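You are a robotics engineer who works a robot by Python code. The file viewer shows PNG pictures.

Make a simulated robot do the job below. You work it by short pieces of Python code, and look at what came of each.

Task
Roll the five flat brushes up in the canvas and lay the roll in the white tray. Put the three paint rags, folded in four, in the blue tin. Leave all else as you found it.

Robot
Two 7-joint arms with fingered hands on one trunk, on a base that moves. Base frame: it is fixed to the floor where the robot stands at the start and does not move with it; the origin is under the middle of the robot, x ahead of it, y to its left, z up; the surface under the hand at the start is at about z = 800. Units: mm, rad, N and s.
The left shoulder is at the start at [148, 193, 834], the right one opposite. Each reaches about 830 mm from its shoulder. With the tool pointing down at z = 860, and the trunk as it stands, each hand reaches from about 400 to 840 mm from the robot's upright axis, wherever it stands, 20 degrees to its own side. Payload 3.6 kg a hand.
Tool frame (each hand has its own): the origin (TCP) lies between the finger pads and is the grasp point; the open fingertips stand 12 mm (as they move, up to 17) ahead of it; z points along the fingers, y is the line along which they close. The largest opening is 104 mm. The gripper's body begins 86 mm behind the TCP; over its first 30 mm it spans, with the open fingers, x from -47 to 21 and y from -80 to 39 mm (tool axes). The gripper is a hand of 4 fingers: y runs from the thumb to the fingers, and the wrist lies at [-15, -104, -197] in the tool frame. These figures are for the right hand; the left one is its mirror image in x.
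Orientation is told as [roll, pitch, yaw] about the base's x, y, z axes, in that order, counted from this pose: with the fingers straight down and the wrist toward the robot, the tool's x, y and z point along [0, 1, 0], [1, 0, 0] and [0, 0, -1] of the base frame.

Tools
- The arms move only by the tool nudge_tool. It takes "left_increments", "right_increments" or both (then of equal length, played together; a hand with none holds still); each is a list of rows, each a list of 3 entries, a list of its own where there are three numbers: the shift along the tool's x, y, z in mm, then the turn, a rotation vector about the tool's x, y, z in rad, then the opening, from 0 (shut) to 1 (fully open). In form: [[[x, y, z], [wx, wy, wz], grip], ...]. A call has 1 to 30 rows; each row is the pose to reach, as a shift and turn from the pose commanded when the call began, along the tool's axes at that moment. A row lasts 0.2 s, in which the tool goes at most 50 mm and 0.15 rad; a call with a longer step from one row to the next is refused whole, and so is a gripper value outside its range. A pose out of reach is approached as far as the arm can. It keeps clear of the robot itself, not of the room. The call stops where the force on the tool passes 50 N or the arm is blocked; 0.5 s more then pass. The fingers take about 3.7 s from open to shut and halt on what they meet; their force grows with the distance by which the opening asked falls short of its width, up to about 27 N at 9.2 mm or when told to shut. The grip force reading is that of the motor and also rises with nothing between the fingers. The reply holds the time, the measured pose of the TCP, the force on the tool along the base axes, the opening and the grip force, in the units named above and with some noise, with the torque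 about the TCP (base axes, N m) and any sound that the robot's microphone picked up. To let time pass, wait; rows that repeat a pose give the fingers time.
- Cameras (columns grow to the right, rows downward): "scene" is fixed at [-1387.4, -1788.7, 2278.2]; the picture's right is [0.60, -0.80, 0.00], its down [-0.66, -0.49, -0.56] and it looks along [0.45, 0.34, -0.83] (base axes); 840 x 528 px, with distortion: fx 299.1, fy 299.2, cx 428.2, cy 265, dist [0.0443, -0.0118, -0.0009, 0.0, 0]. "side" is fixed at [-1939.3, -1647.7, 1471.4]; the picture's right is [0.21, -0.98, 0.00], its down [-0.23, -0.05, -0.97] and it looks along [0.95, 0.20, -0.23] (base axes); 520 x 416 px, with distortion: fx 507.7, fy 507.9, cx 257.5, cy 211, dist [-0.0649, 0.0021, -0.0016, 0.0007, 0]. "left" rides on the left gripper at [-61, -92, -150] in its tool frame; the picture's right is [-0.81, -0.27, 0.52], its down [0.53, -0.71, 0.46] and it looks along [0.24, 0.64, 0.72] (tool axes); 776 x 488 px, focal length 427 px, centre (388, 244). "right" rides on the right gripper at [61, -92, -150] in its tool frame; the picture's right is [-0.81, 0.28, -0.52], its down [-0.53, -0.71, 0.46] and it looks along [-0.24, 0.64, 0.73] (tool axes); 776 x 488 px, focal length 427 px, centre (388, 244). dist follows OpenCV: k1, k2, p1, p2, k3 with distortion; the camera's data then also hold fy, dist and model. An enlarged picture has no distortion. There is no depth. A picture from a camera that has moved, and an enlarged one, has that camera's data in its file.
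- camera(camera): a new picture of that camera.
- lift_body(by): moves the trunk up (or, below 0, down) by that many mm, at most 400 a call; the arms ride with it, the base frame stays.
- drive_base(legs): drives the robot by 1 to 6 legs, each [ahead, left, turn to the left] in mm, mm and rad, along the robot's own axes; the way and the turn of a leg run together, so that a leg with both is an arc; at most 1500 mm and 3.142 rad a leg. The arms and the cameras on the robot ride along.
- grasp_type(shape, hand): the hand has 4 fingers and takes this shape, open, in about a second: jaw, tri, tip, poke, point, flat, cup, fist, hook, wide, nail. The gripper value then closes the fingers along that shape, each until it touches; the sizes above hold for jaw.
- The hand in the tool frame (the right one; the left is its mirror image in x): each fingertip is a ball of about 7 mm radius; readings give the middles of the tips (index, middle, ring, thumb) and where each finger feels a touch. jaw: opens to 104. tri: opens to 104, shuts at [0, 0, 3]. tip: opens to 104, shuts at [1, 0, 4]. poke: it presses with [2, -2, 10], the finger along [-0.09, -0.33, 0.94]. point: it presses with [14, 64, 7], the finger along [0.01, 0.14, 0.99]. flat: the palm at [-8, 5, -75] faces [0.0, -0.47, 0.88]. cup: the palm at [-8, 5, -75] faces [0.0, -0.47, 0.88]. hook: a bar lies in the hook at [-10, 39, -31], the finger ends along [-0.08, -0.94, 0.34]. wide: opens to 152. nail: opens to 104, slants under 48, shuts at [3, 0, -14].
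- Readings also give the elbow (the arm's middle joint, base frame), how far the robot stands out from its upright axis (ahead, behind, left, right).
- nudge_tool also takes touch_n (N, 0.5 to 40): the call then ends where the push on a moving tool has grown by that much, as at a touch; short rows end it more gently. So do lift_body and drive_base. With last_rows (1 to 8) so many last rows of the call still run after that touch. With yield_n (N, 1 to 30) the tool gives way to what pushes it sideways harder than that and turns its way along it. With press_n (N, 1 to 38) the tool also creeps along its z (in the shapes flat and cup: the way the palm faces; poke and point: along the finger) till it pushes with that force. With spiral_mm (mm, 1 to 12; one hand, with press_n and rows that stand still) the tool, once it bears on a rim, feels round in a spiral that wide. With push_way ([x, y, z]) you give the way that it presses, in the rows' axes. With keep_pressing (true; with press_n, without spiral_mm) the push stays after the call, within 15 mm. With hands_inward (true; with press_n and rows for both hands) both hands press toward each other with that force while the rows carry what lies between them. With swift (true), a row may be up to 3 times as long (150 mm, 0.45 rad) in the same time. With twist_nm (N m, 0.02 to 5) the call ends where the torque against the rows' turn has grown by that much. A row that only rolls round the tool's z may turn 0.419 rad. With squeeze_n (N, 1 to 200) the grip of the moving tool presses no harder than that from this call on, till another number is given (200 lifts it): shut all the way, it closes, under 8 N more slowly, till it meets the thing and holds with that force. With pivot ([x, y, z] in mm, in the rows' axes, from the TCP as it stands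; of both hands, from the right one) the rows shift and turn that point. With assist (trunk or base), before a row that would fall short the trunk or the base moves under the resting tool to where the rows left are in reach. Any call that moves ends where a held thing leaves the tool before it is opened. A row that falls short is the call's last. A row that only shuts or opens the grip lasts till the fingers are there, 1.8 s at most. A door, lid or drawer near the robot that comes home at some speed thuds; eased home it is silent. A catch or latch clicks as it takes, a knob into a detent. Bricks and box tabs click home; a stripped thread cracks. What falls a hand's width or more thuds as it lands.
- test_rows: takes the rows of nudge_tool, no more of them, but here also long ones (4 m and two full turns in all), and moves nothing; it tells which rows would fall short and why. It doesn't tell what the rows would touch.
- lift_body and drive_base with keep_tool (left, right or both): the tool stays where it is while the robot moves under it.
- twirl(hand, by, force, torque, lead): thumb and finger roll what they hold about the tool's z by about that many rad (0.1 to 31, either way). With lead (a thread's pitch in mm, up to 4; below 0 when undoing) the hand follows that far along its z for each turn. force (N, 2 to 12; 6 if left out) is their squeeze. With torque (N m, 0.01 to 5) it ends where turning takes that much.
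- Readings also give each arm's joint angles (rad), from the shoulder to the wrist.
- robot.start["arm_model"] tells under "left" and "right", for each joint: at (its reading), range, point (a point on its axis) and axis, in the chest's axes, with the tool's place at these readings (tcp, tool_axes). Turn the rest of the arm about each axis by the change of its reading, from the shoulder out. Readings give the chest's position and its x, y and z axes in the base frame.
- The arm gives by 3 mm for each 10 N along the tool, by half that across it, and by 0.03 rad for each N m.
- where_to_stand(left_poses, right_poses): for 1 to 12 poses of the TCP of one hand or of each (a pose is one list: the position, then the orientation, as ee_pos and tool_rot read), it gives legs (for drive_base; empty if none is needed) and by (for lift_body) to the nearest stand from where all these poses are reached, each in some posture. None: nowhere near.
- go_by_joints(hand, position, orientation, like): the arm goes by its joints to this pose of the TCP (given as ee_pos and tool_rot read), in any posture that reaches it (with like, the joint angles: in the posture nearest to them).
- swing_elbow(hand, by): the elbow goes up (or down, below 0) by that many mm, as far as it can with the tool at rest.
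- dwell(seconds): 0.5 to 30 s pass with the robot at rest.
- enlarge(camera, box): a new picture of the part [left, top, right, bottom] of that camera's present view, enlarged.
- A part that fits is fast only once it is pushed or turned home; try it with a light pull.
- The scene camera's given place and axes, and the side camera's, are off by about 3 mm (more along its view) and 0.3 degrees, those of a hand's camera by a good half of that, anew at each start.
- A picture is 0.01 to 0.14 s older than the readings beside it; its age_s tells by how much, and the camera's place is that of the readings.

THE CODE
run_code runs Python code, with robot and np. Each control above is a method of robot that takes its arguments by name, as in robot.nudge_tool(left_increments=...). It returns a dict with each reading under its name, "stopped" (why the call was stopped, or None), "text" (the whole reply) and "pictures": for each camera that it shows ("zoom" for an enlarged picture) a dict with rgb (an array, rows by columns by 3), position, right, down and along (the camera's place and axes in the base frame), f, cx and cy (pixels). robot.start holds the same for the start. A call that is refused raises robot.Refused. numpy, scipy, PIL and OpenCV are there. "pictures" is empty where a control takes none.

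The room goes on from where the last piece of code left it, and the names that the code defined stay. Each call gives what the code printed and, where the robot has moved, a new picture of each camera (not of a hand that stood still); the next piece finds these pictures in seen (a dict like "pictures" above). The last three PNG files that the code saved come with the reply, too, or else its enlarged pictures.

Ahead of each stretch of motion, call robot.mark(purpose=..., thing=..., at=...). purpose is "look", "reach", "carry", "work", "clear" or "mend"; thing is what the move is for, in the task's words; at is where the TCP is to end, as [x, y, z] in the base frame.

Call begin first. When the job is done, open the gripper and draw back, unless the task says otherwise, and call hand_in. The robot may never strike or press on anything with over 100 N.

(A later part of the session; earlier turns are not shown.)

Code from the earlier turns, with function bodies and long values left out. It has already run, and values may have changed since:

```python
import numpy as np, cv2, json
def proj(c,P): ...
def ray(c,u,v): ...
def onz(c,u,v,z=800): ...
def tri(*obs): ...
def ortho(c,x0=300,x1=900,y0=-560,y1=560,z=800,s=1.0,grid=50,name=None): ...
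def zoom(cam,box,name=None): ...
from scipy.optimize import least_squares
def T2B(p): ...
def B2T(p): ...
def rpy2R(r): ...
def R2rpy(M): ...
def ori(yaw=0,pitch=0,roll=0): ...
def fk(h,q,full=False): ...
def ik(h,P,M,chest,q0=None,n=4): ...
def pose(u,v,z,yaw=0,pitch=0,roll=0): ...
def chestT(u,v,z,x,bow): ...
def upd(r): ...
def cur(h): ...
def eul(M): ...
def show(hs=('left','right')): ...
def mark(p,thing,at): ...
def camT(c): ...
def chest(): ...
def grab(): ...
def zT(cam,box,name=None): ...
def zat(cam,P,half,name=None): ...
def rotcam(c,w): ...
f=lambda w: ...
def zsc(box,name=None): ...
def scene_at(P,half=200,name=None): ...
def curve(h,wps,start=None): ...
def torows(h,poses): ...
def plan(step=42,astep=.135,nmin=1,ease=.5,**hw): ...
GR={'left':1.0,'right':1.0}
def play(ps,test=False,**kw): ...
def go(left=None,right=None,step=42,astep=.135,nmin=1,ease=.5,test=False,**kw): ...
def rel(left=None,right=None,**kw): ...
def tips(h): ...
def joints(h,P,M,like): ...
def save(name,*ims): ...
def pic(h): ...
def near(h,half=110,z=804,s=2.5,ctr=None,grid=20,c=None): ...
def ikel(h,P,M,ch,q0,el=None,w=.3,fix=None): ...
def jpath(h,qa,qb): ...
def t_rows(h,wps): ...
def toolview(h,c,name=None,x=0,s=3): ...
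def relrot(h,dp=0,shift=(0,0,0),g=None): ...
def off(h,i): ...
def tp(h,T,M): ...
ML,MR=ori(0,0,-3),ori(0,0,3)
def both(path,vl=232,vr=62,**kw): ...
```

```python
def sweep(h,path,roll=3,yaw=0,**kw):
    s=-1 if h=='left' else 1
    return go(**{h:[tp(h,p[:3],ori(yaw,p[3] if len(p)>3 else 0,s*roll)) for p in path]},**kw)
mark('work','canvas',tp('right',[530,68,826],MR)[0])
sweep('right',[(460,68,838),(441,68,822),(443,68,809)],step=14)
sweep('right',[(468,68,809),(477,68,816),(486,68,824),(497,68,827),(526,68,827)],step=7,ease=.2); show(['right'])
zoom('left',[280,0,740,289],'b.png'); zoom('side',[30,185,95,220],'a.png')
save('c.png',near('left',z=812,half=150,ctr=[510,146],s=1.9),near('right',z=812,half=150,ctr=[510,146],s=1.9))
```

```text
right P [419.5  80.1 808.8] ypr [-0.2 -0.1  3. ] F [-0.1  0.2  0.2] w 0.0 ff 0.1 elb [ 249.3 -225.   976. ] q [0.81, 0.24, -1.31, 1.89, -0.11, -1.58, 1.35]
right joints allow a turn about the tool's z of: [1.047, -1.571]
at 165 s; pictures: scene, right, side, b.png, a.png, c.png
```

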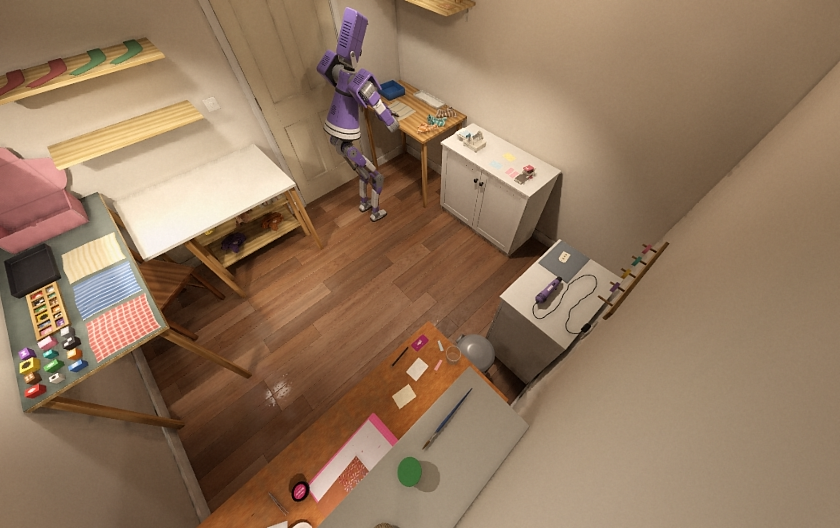

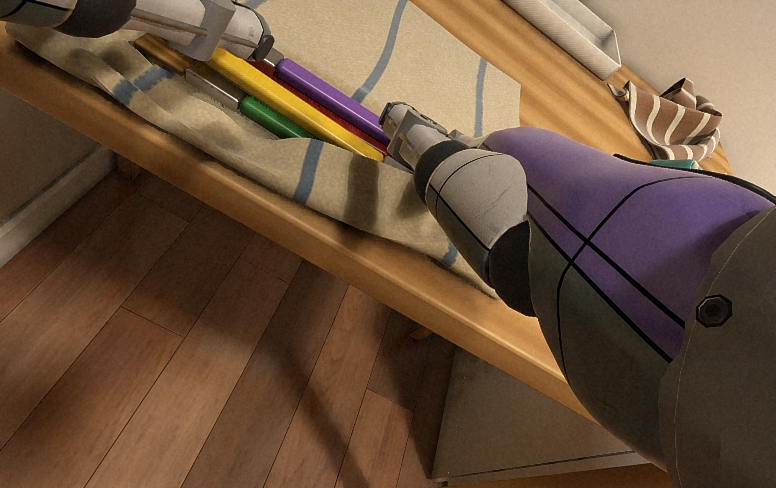

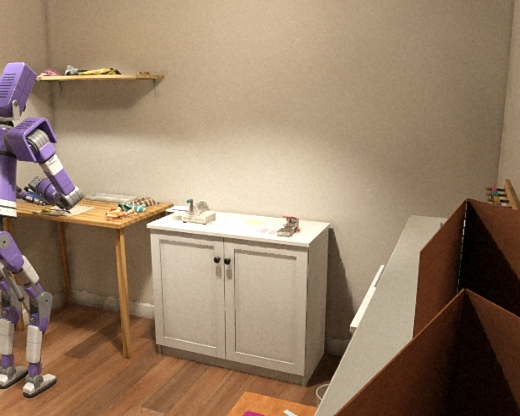

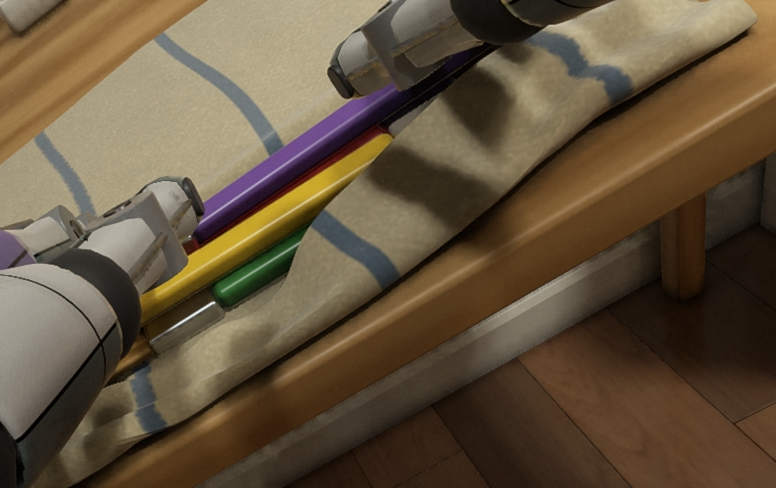

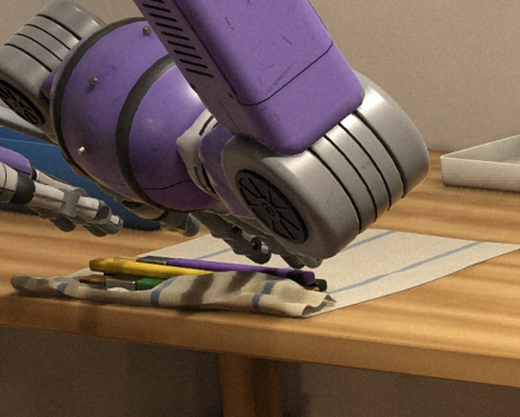

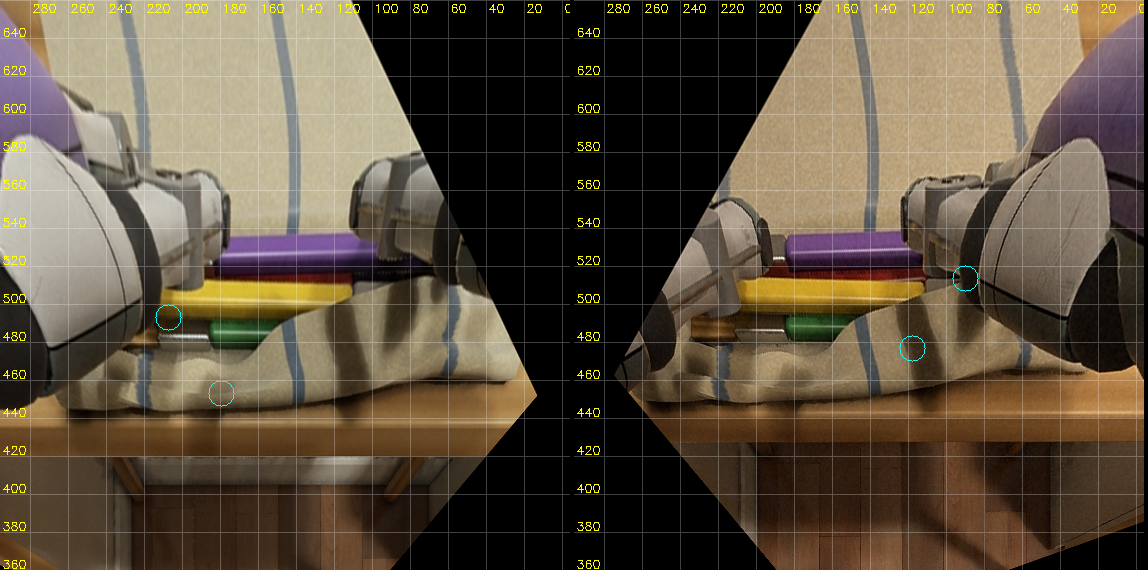

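```python
mark('mend','canvas',tp('right',[436,68,790],MR)[0])
wl=[tp('left',p,ML) for p in ([488,226,834],[478,226,824],[473,226,809.5])]
wr=[tp('right',p,MR) for p in ([490,68,830],[479,68,823],[474,68,809.5])]
go(wl,wr,step=10); show()
both([(452,809),(440,805),(436,785)],vl=226,vr=68,step=7,ease=.2); 
both([(420,783),(405,795)],vl=226,vr=68,step=15); show()
zoom('side',[20,190,85,225],'a.png'); scene_at([500,100,805],60,'c.png'); None
```

```text
left P [366.7 214.1 791.6] ypr [-0.2  0.2 -3.2] F [0.  0.  0.1] w 0.0 ff 0.1 elb [ 177.5  482.6 1122. ] q [0.89, 1.17, -1.56, 2.26, -0.1, -1.04, 1.64]
right P [368.2  80.  792. ] ypr [ 0.3 -0.2  3.1] F [-0.   0.1  0.3] w 0.0 ff 0.0 elb [ 222.1 -232.   965. ] q [0.72, 0.26, -1.4, 1.95, -0.21, -1.6, 1.42]
left joints allow a turn about the tool's z of: [1.047, -0.524] | right joints allow a turn about the tool's z of: [0.524, -1.571]
left P [298.8 214.6 777.8] ypr [-0.2  0.1 -2.9] F [-0.5  1.2 -0.1] w 0.0 ff 0.0 elb [ 148.3  486.4 1118. ] q [0.7, 1.2, -1.6, 2.33, -0.36, -1.11, 1.76]
right P [299.   79.5 777.1] ypr [ 0.  -0.2  3.4] F [ 0.6 -1.6 -0.3] w 0.0 ff 0.0 elb [ 187.3 -236.3  953. ] q [0.62, 0.28, -1.52, 2.0, -0.36, -1.66, 1.51]
left joints allow a turn about the tool's z of: [1.222, -0.524] | right joints allow a turn about the tool's z of: [0.524, -2.094]
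at 171 s; pictures: scene, right, left, side, a.png, c.png
```

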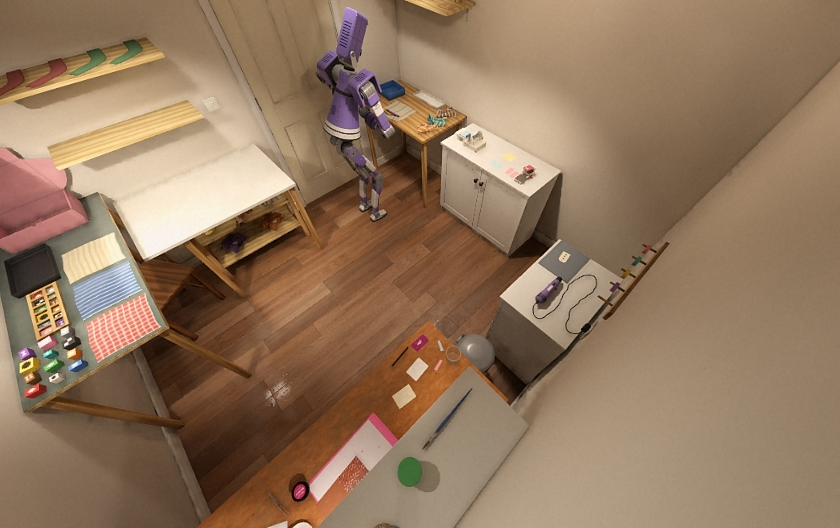

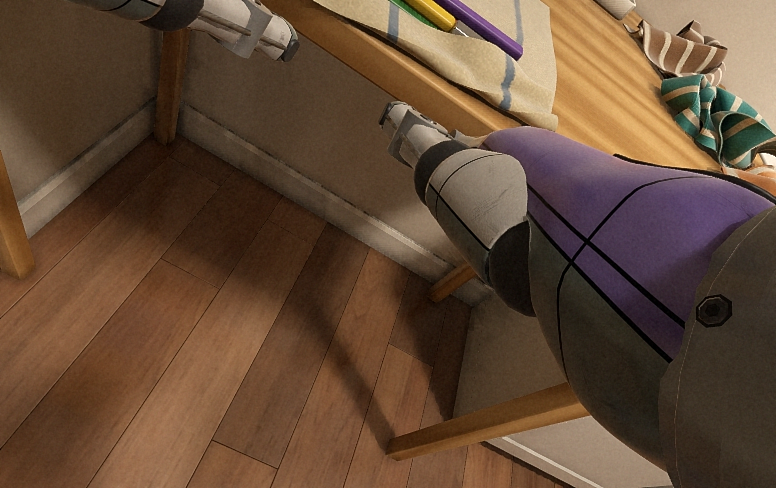

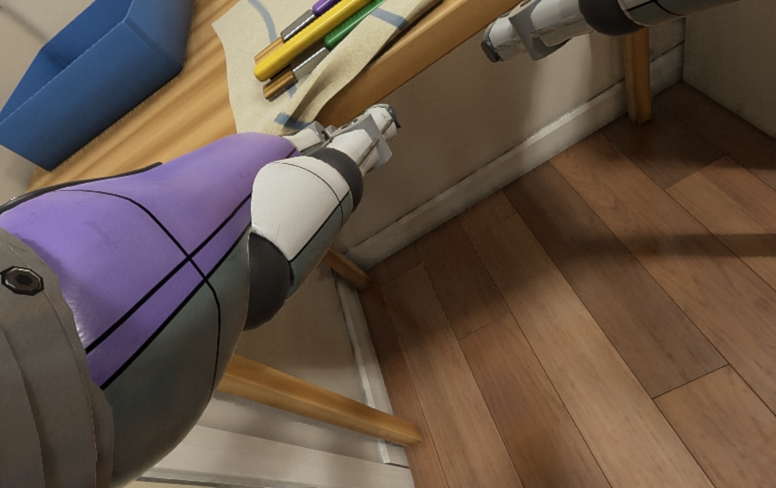

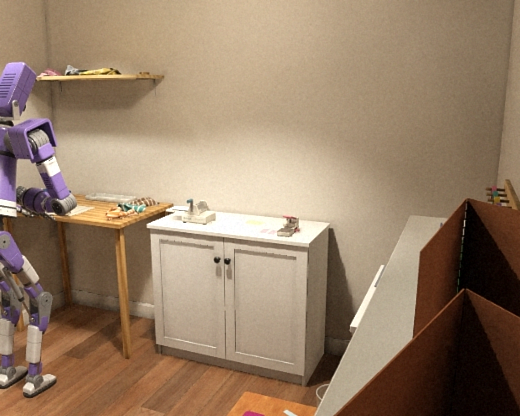

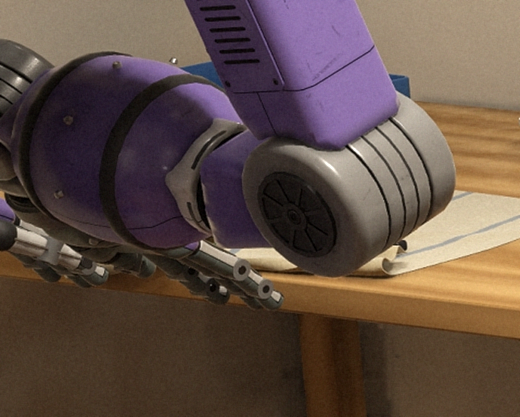

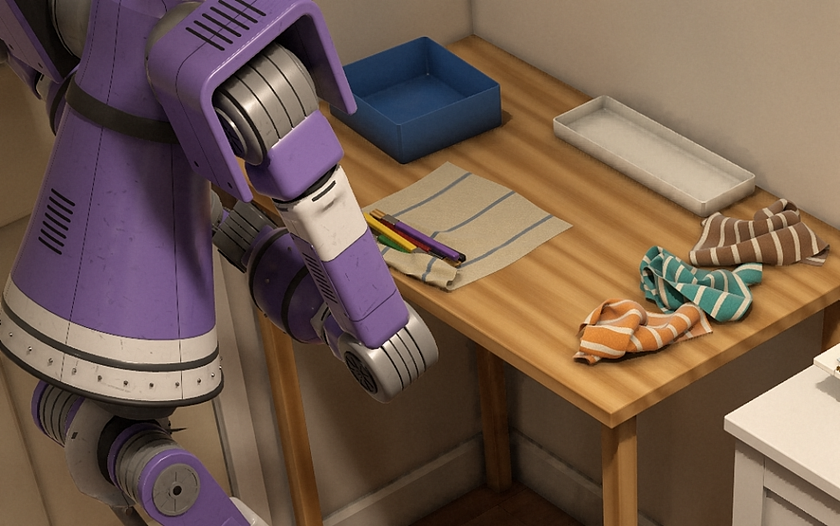

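```python
zoom('right',[300,0,580,176],'a.png'); zoom('left',[200,0,460,164],'b.png')
save('c.png',near('left',z=806,half=150,ctr=[490,146],s=1.9),near('right',z=806,half=150,ctr=[490,146],s=1.9))
```

```text
at 171 s; pictures: a.png, b.png, c.png
```

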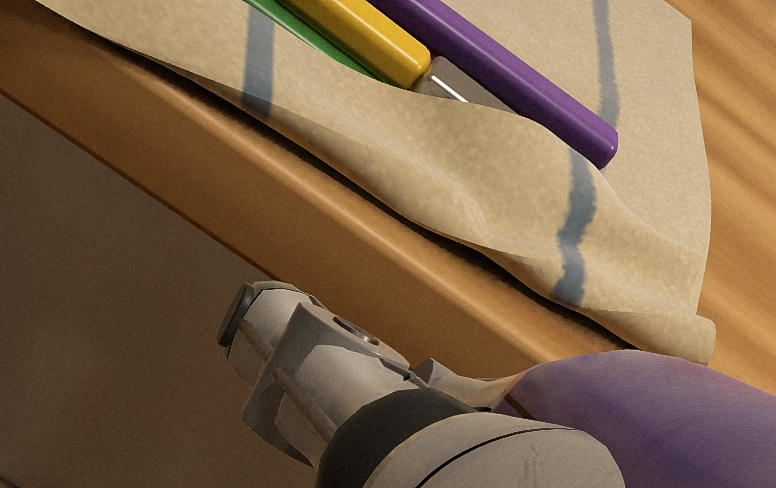

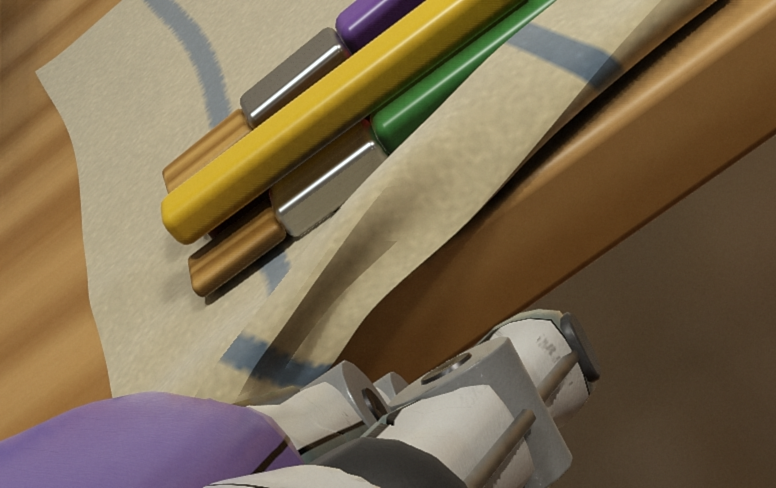

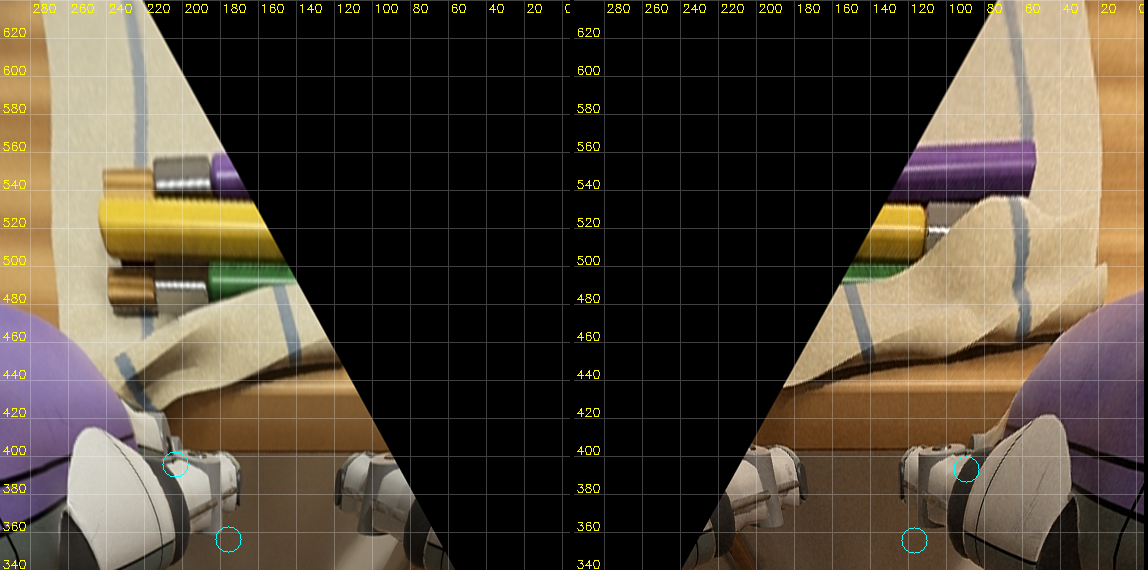

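```python
mark('reach','canvas',[448,222,845])
rel([([0,4,8],1),([0,8,16],1)],[([0,-4,8],1),([0,-10,16],1)])
upd(robot.grasp_type(shape='jaw',hand='left')); upd(robot.grasp_type(shape='jaw',hand='right')); GR.update(left=1.,right=1.)
go([([360,224,850],ori(0,0,-3),.6),([445,224,850],ori(0,-5,-3),.4)],[([360,62,850],ori(0,0,3),.6),([450,58,860],ori(0,-5,3),.4)],nmin=12); show()
zat('left',[460,200,805],70,'a.png'); zat('right',[470,100,805],80,'b.png'); zat('side',[470,146,815],100,'c.png'); None
```

```text
left P [445.4 224.1 850.5] ypr [-0.2 -4.9 -3.1] F [ 0.1 -0.2  0.4] w 41.3 ff 0.1 elb [ 193.2  485.4 1142. ] q [1.02, 1.19, -1.42, 2.25, 0.1, -1.02, 1.49]
right P [450.8  56.8 860.5] ypr [-0.1 -5.1  2.8] F [0.  0.3 0.4] w 42.4 ff 0.1 elb [ 263.9 -243.7  988. ] q [0.86, 0.3, -1.25, 2.01, -0.1, -1.63, 1.28]
left joints allow a turn about the tool's z of: [0.698, -1.745] | right joints allow a turn about the tool's z of: [1.047, -4.538]
at 177 s; pictures: scene, right, left, side, a.png, b.png, c.png
```

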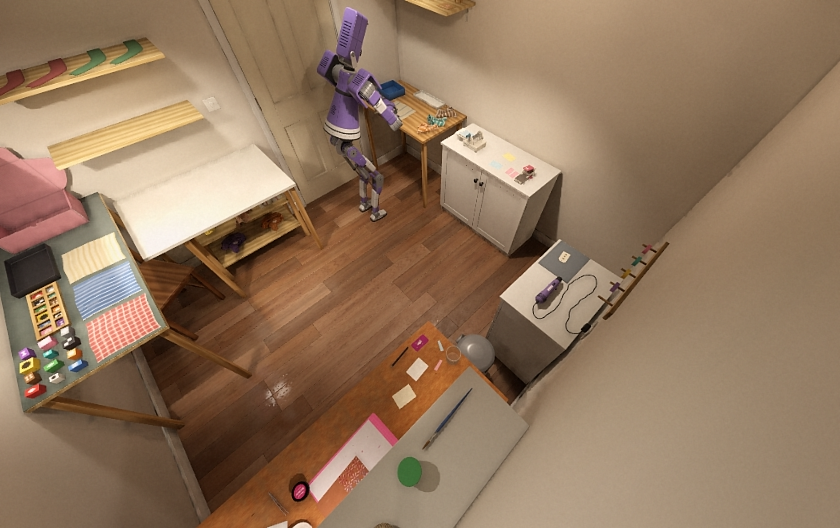

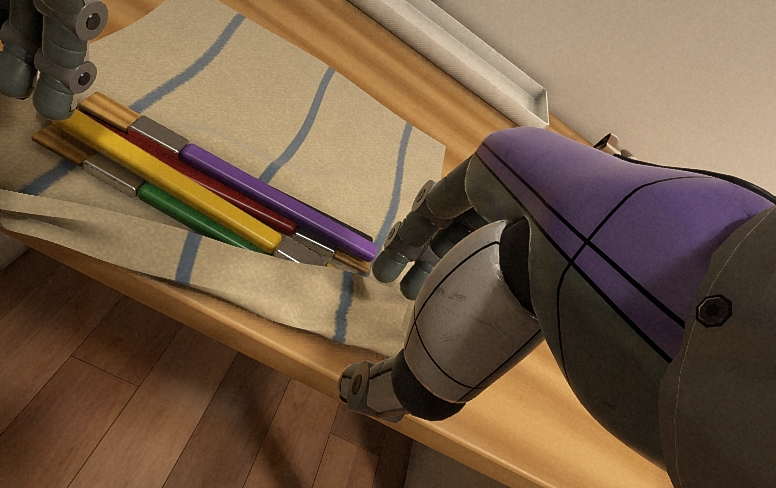

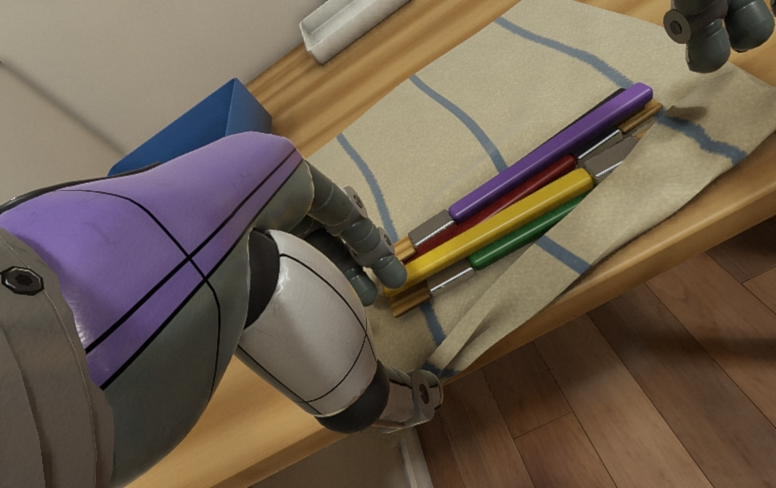

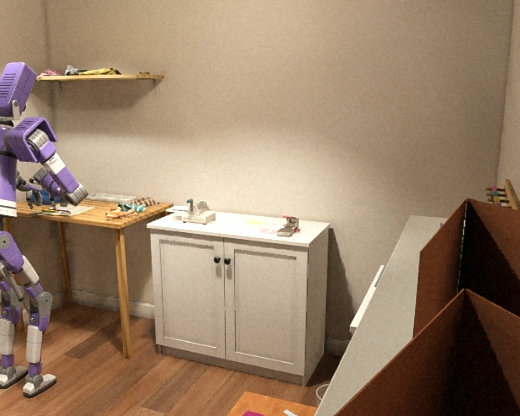

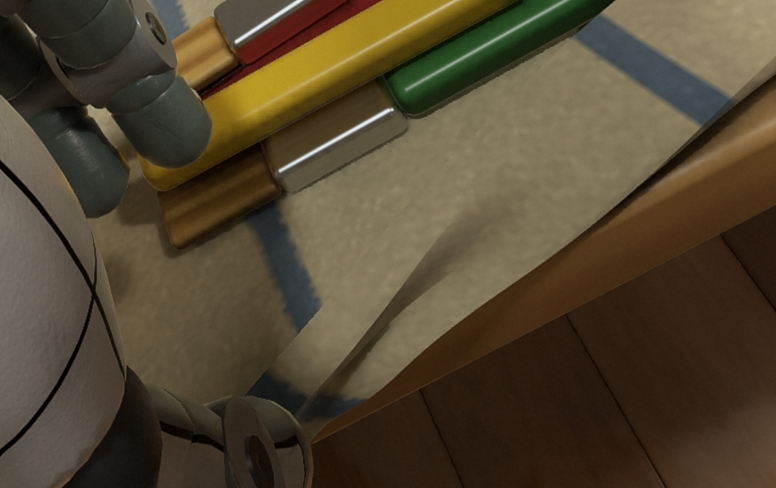

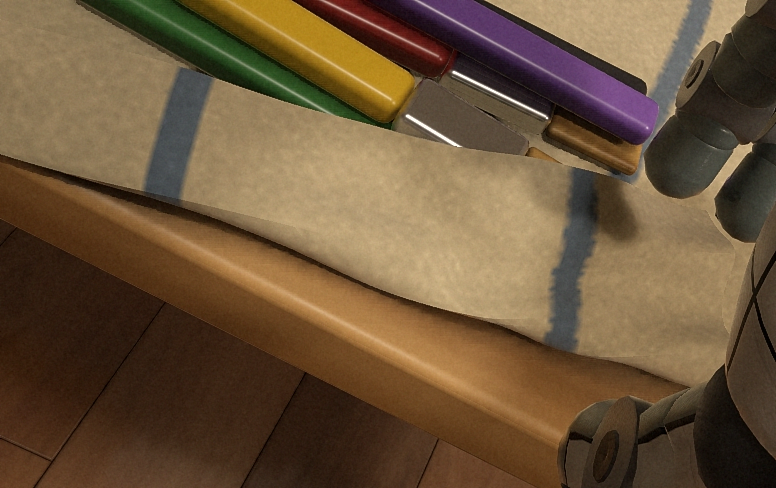

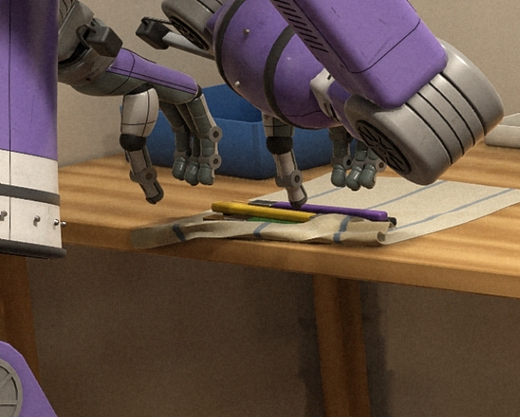

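```python
zd=zat('side',[470,146,815],100); za=zat('left',[460,200,805],70); zb=zat('right',[470,100,805],80); cR=pic('right'); cL=pic('left')
tl,tr=tips('left'),tips('right')
obs=[((152,196),tl[3]),((207,177),tl[0]),((298,199),tr[3]),((338,180),tr[0]),((354,183),tr[1]),((369,181),tr[2])]
f=lambda w: np.r_[np.concatenate([proj(rotcam(zd,w),P)[0]-np.array(uv) for uv,P in obs]),w*300]
rr=least_squares(f,np.zeros(3)); WSD=rr.x; print(np.degrees(WSD)*10,rr.fun)
def side_at(P,half=100,name=None): return rotcam(zat('side',P,half,name),WSD)
zd=rotcam(zd,WSD)
print('left stripe hem',tri((za,260,383),(zd,176,226)))
print('left stripe fold',tri((za,345,408),(zd,184,243)))
print('mid stripe hem',tri((za,590,24),(zb,196,72),(zd,268,223)))
print('mid stripe fold',tri((za,716,115),(zb,163,196),(zd,256,238)))
print('right stripe hem',tri((zb,583,170),(cL,665,117),(zd,348,217)),'fold',tri((zb,562,350),(cL,742,158),(zd,336,243)))
save('c.png',near('left',z=810,half=130,ctr=[490,160],s=2.2),near('right',z=810,half=130,ctr=[490,130],s=2.2))
```

```text
[ 1.8 -0.8 -0.1] [ 2.6 -1.9 -0.1  1.3 -0.3  0.2  0.6  1.3 -0.1 -0.1 -2.8 -0.7  0.9 -0.4 -0.1]
left stripe hem (array([445.3, 230.8, 809. ]), [np.float64(0.6134512958571158), np.float64(0.6134512958571419)])
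left stripe fold (array([442.3, 221.4, 793.9]), [np.float64(0.33499816204387645), np.float64(0.3349981620439402)])
mid stripe hem (array([477. , 149.9, 812.3]), [np.float64(1.1350872815510258), np.float64(1.916793892844971), np.float64(0.9799869360670338)])
mid stripe fold (array([453.7, 141.7, 804.4]), [np.float64(1.1691553419302005), np.float64(2.430824861529839), np.float64(1.716530460315385)])
right stripe hem (array([496.4,  71.5, 821.6]), [np.float64(2.5980911328124208), np.float64(1.5668910097602764), np.float64(1.7298912893818077)]) fold (array([465.2,  57.9, 805.2]), [np.float64(1.962652266090027), np.float64(0.7557622348964672), np.float64(1.8835602148280315)])
at 177 s; pictures: c.png
```

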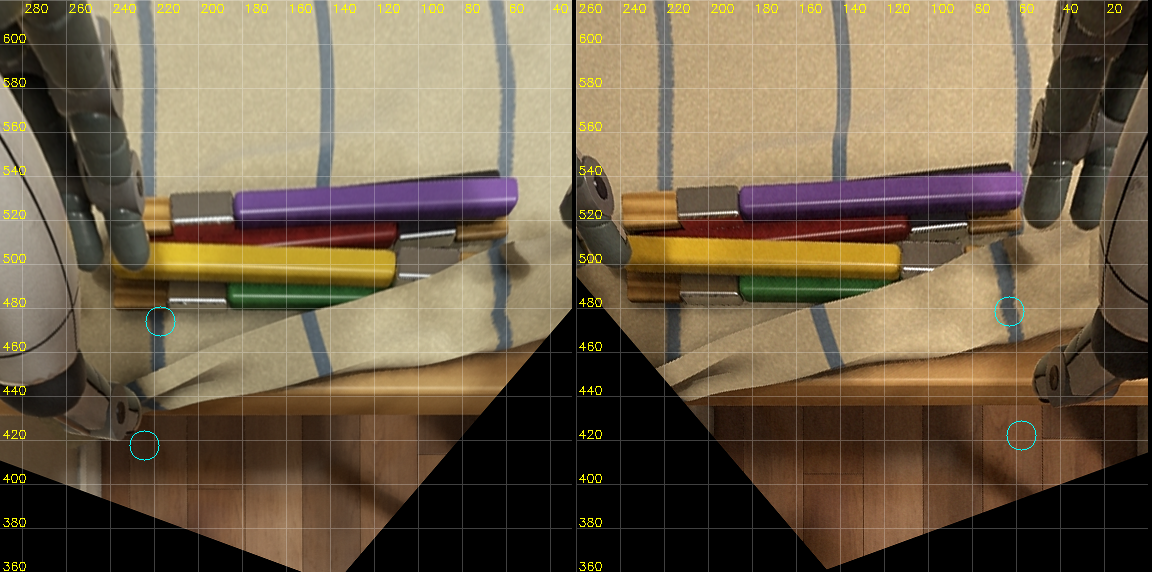

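```python
mark('reach','canvas',[454,203,809])
M=ori(0,-12,-2)
go([([452,204,835],M,.21),([453.5,203,820],M,.2)],[([450,40,862],ori(0,-5,3))],step=12,nmin=6)
print(tips('left'))
r=go([([453.5,203,809.5],M)],step=5,touch_n=1.5); show(['left']); print(tips('left'))
zat('left',[455,195,805],50,'a.png'); zat('right',[455,200,805],60,'b.png'); side_at([460,190,815],80,'c.png'); None
```

```text
[[468.6 196.6 820.4]
 [472.1 214.2 818.9]
 [471.2 230.3 822.7]
 [441.2 201.6 816. ]]
left P [453.8 202.5 809.3] ypr [  0.  -11.9  -2.2] F [-0.   0.1  1. ] w 19.2 ff 0.0 elb [ 200.3  463.3 1101. ] q [0.92, 1.06, -1.47, 2.13, -0.22, -1.04, 1.65]
left joints allow a turn about the tool's z of: [1.396, -0.873]
[[471.6 196.  809.2]
 [471.6 213.2 808.8]
 [471.6 229.8 811.9]
 [436.7 202.4 803.4]]
at 180 s; pictures: scene, right, left, side, a.png, b.png, c.png
```

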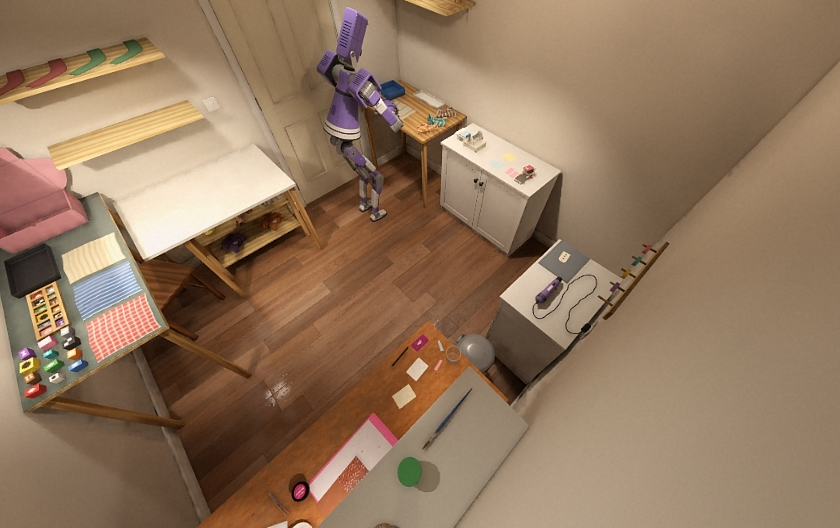

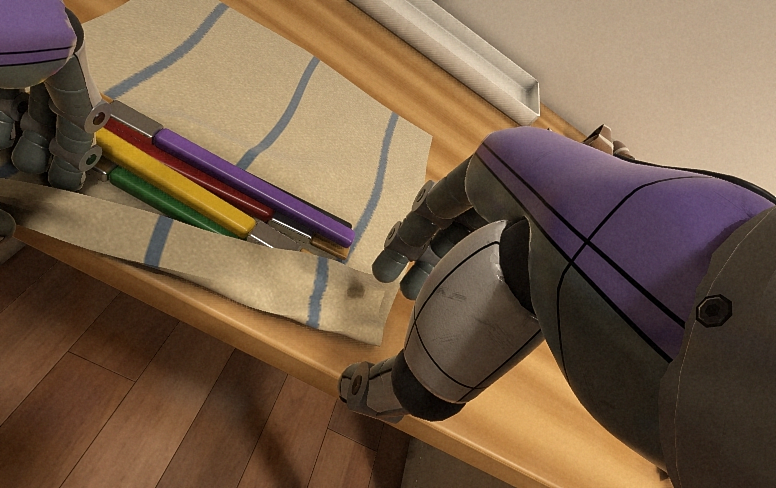

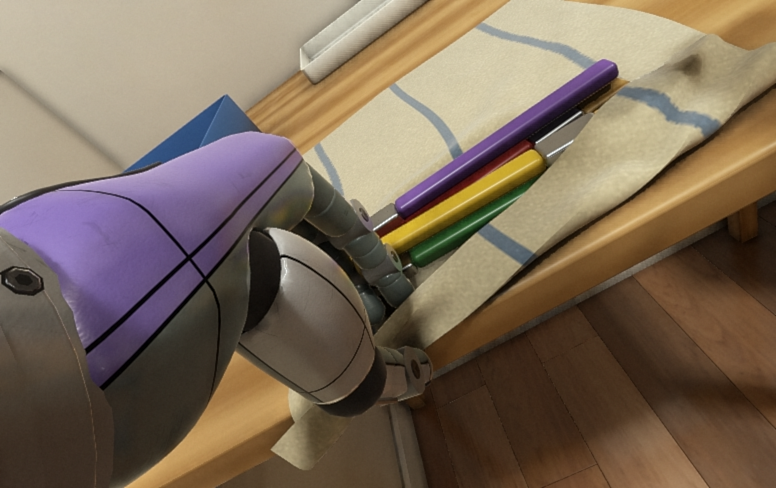

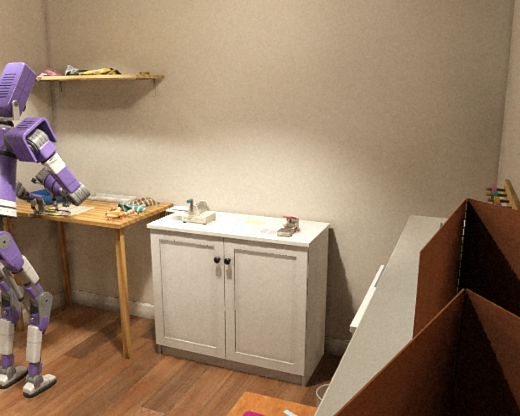

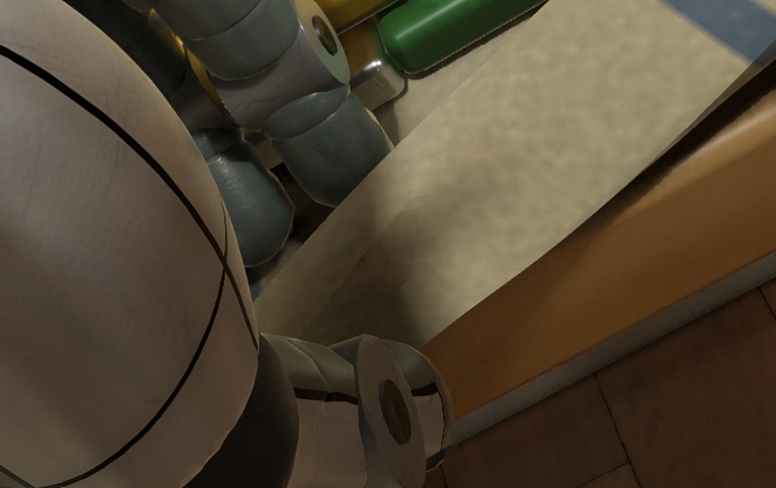

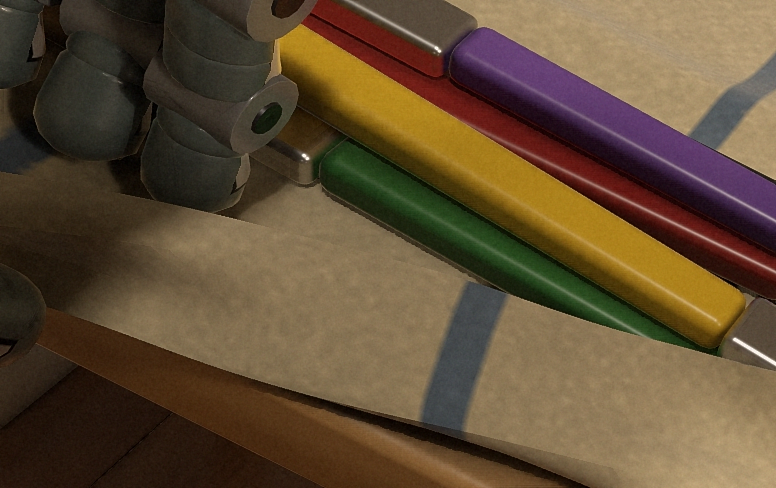

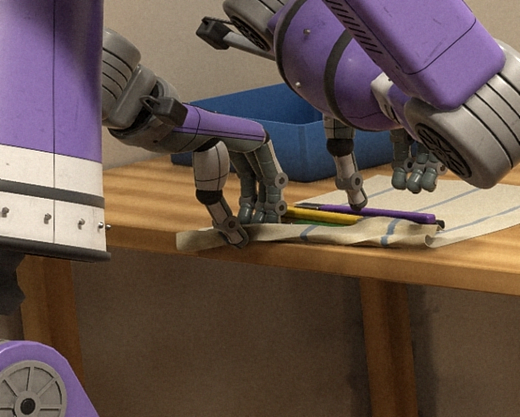

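```python
mark('work','canvas',[446,203,812])
rel([([-2,0,.6],.15),([-4,0,1.2],.1),([-6,0,1.8],.05),([-7.5,0,2.3],0),([-7.5,0,2.3],0),([-7.5,0,2.3],0)],squeeze_n=20); show(['left']); print(tips('left'))
zat('left',[455,195,805],50,'a.png'); zat('right',[455,200,805],60,'b.png'); side_at([460,190,815],80,'c.png'); None
```

```text
left P [446.  203.1 811.7] ypr [  0.  -11.9  -2.2] F [ 0.1 -0.3 -0.1] w 7.8 ff 20.3 elb [ 196.6  466.7 1103. ] q [0.9, 1.07, -1.47, 2.16, -0.23, -1.05, 1.65]
left_mean force: [-0.02, -0.2, -0.16] | right_mean force: [0.36, 0.16, -0.06] | left joints allow a turn about the tool's z of: [1.396, -0.873]
[[456.9 197.2 812. ]
 [452.1 213.5 811. ]
 [453.5 230.6 812.2]
 [444.7 201.6 812.8]]
at 181 s; pictures: scene, left, side, a.png, b.png, c.png
```

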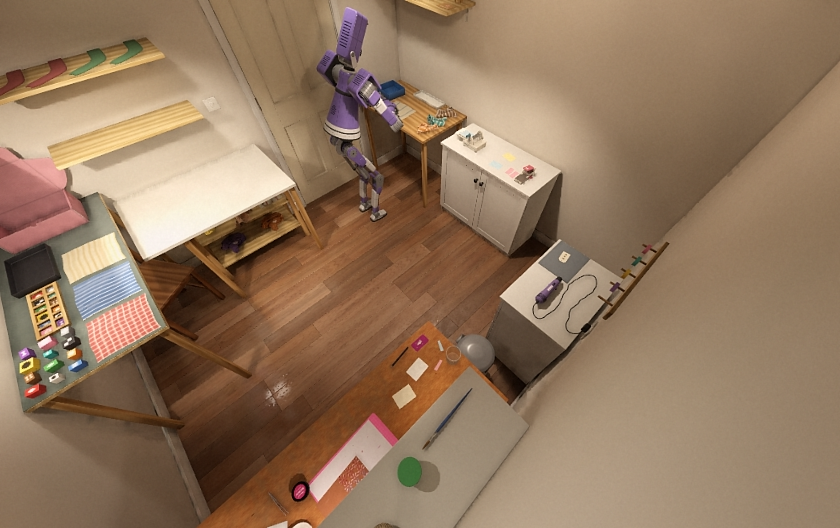

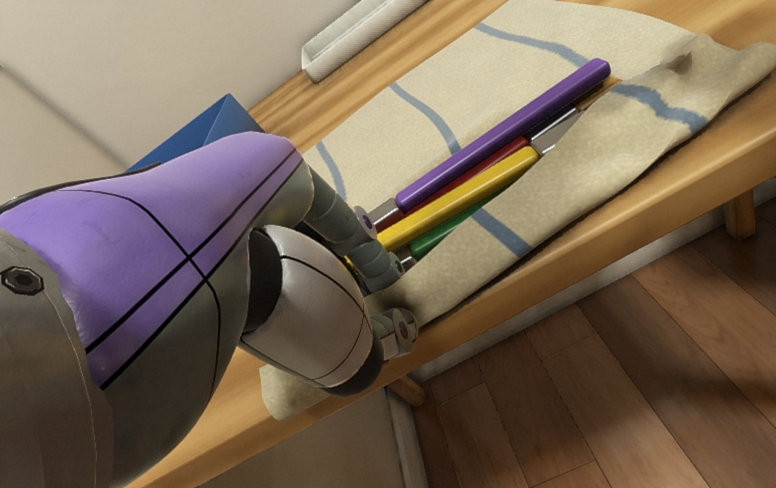

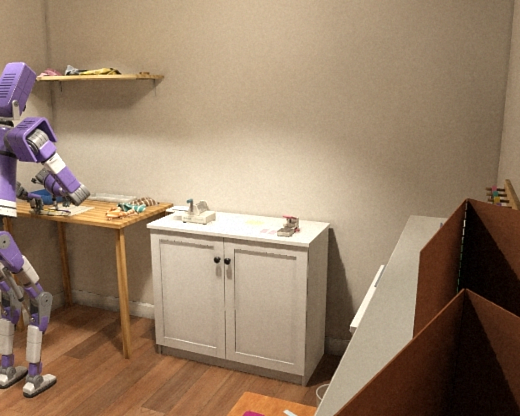

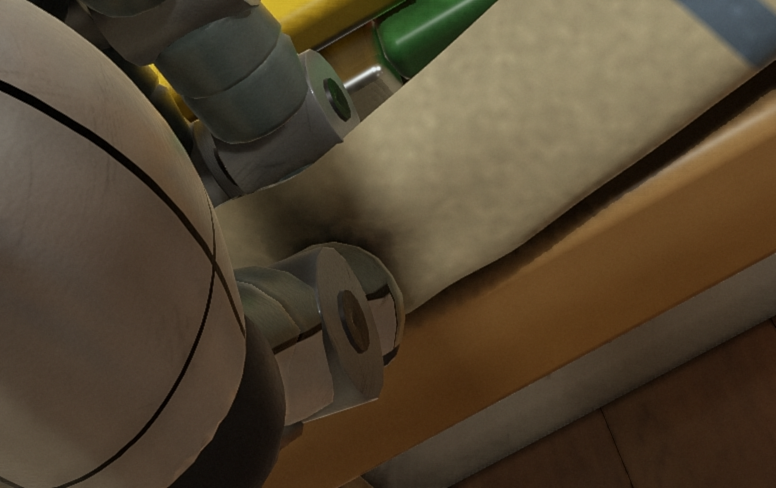

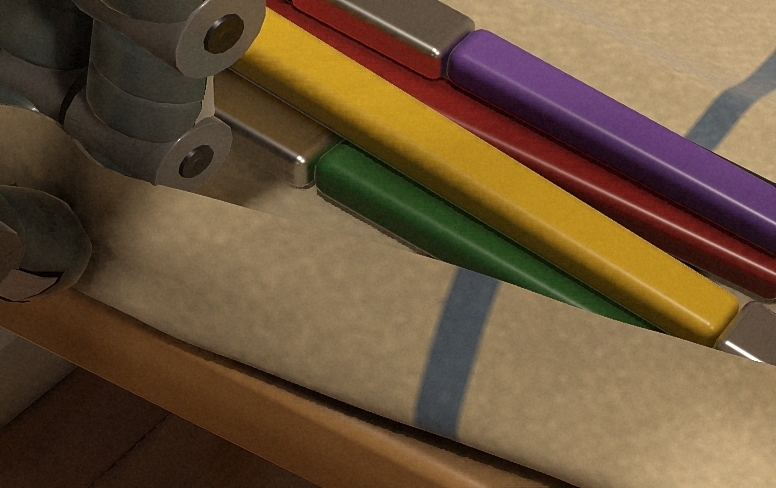

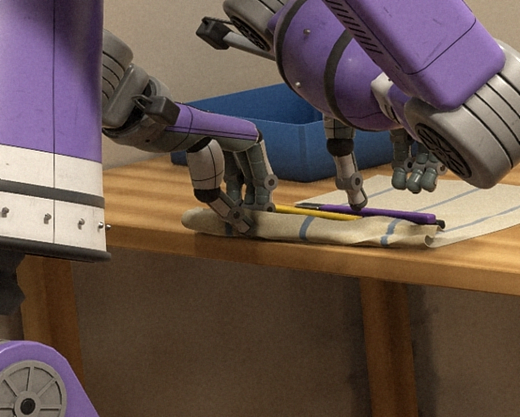

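```python
go([([452,205,828],ori(0,-10,-2)),([468,207,845],ori(0,-5,-2))],step=9); show(['left']); print(tips('left'))
zd=side_at([480,146,820],100,'c.png'); zb=zat('right',[480,110,815],90,'b.png')
```

```text
left P [467.5 206.9 845.2] ypr [ 0.  -5.2 -2.2] F [-0.2 -0.2  0.1] w 1.1 ff 19.8 elb [ 214.3  470.  1124. ] q [1.05, 1.09, -1.42, 2.19, 0.13, -1.07, 1.46]
left joints allow a turn about the tool's z of: [0.873, -1.745]
[[476.3 198.6 843.4]
 [470.5 216.5 844.1]
 [470.8 234.  842.6]
 [466.  204.5 845.4]]
at 183 s; pictures: scene, left, side, c.png, b.png
```

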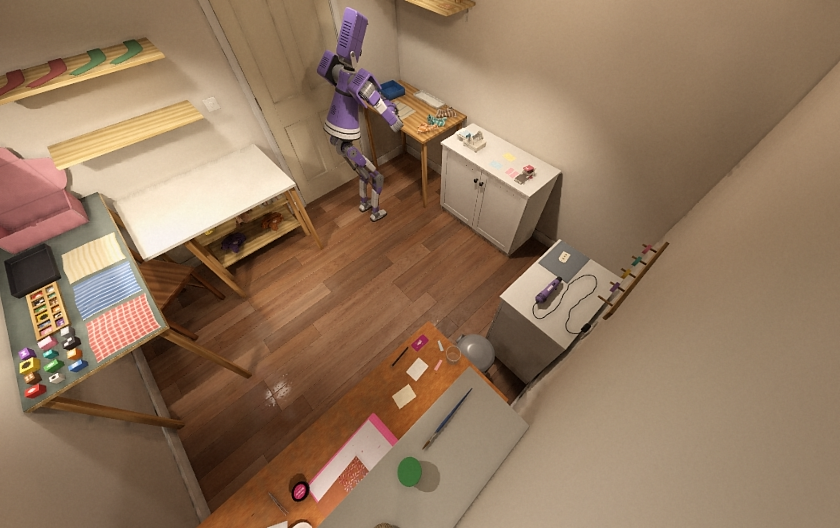

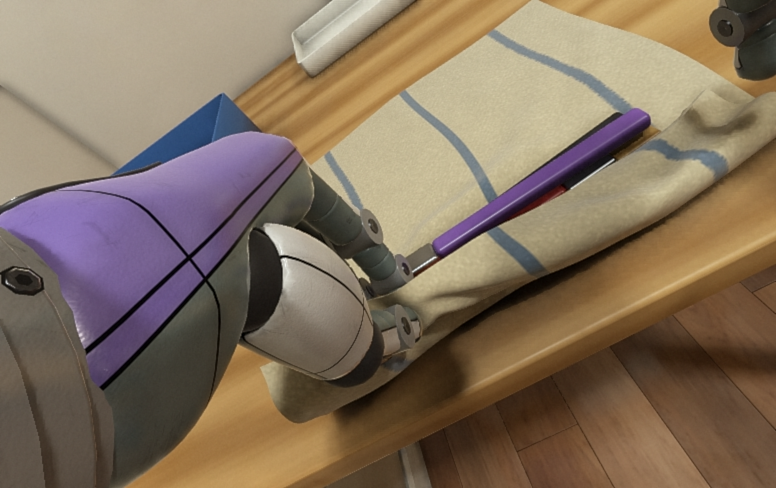

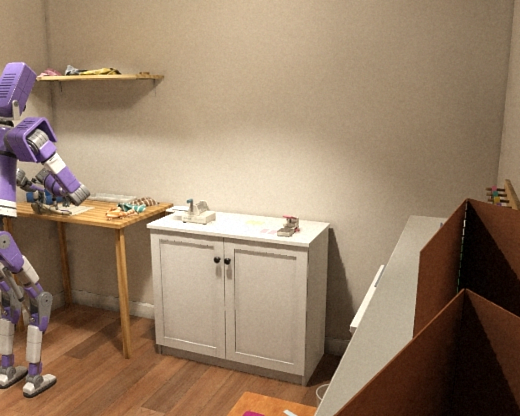

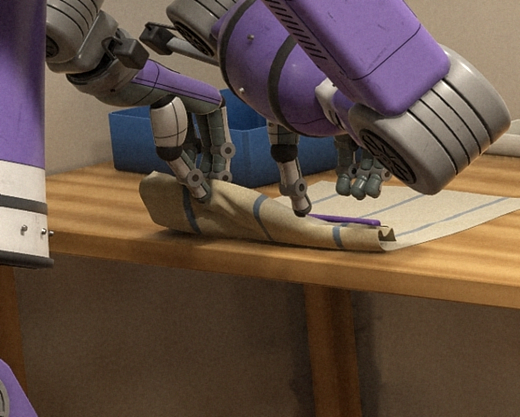

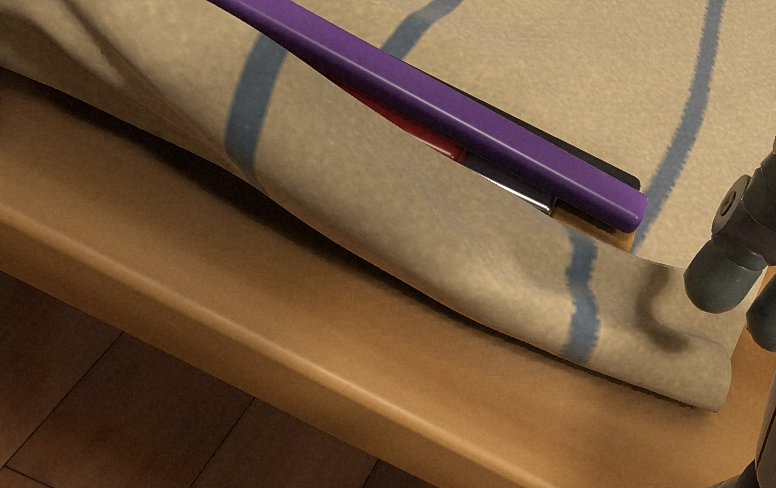

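```python
go([([490,207,848],ori(0,2,-2)),([510,207,842],ori(0,10,-2)),([522,207,834],ori(0,15,-2))],step=9); show(['left']); print(tips('left'))
zd=side_at([500,146,820],100,'c.png'); save('a.png',near('left',z=818,half=140,ctr=[510,146],s=2),near('right',z=818,half=140,ctr=[510,146],s=2))
```

```text
left P [522.4 207.2 833.8] ypr [ 0.4 15.  -2. ] F [ 0.2 -0.4  0.4] w 1.3 ff 20.3 elb [ 282.1  432.5 1130. ] q [1.31, 0.89, -1.42, 1.78, 0.81, -1.09, 1.05]
left joints allow a turn about the tool's z of: [2.094, -2.443]
[[530.1 198.9 829.1]
 [524.8 216.8 831.8]
 [523.6 235.2 830.4]
 [522.4 203.8 833.6]]
at 185 s; pictures: scene, left, side, c.png, a.png
```

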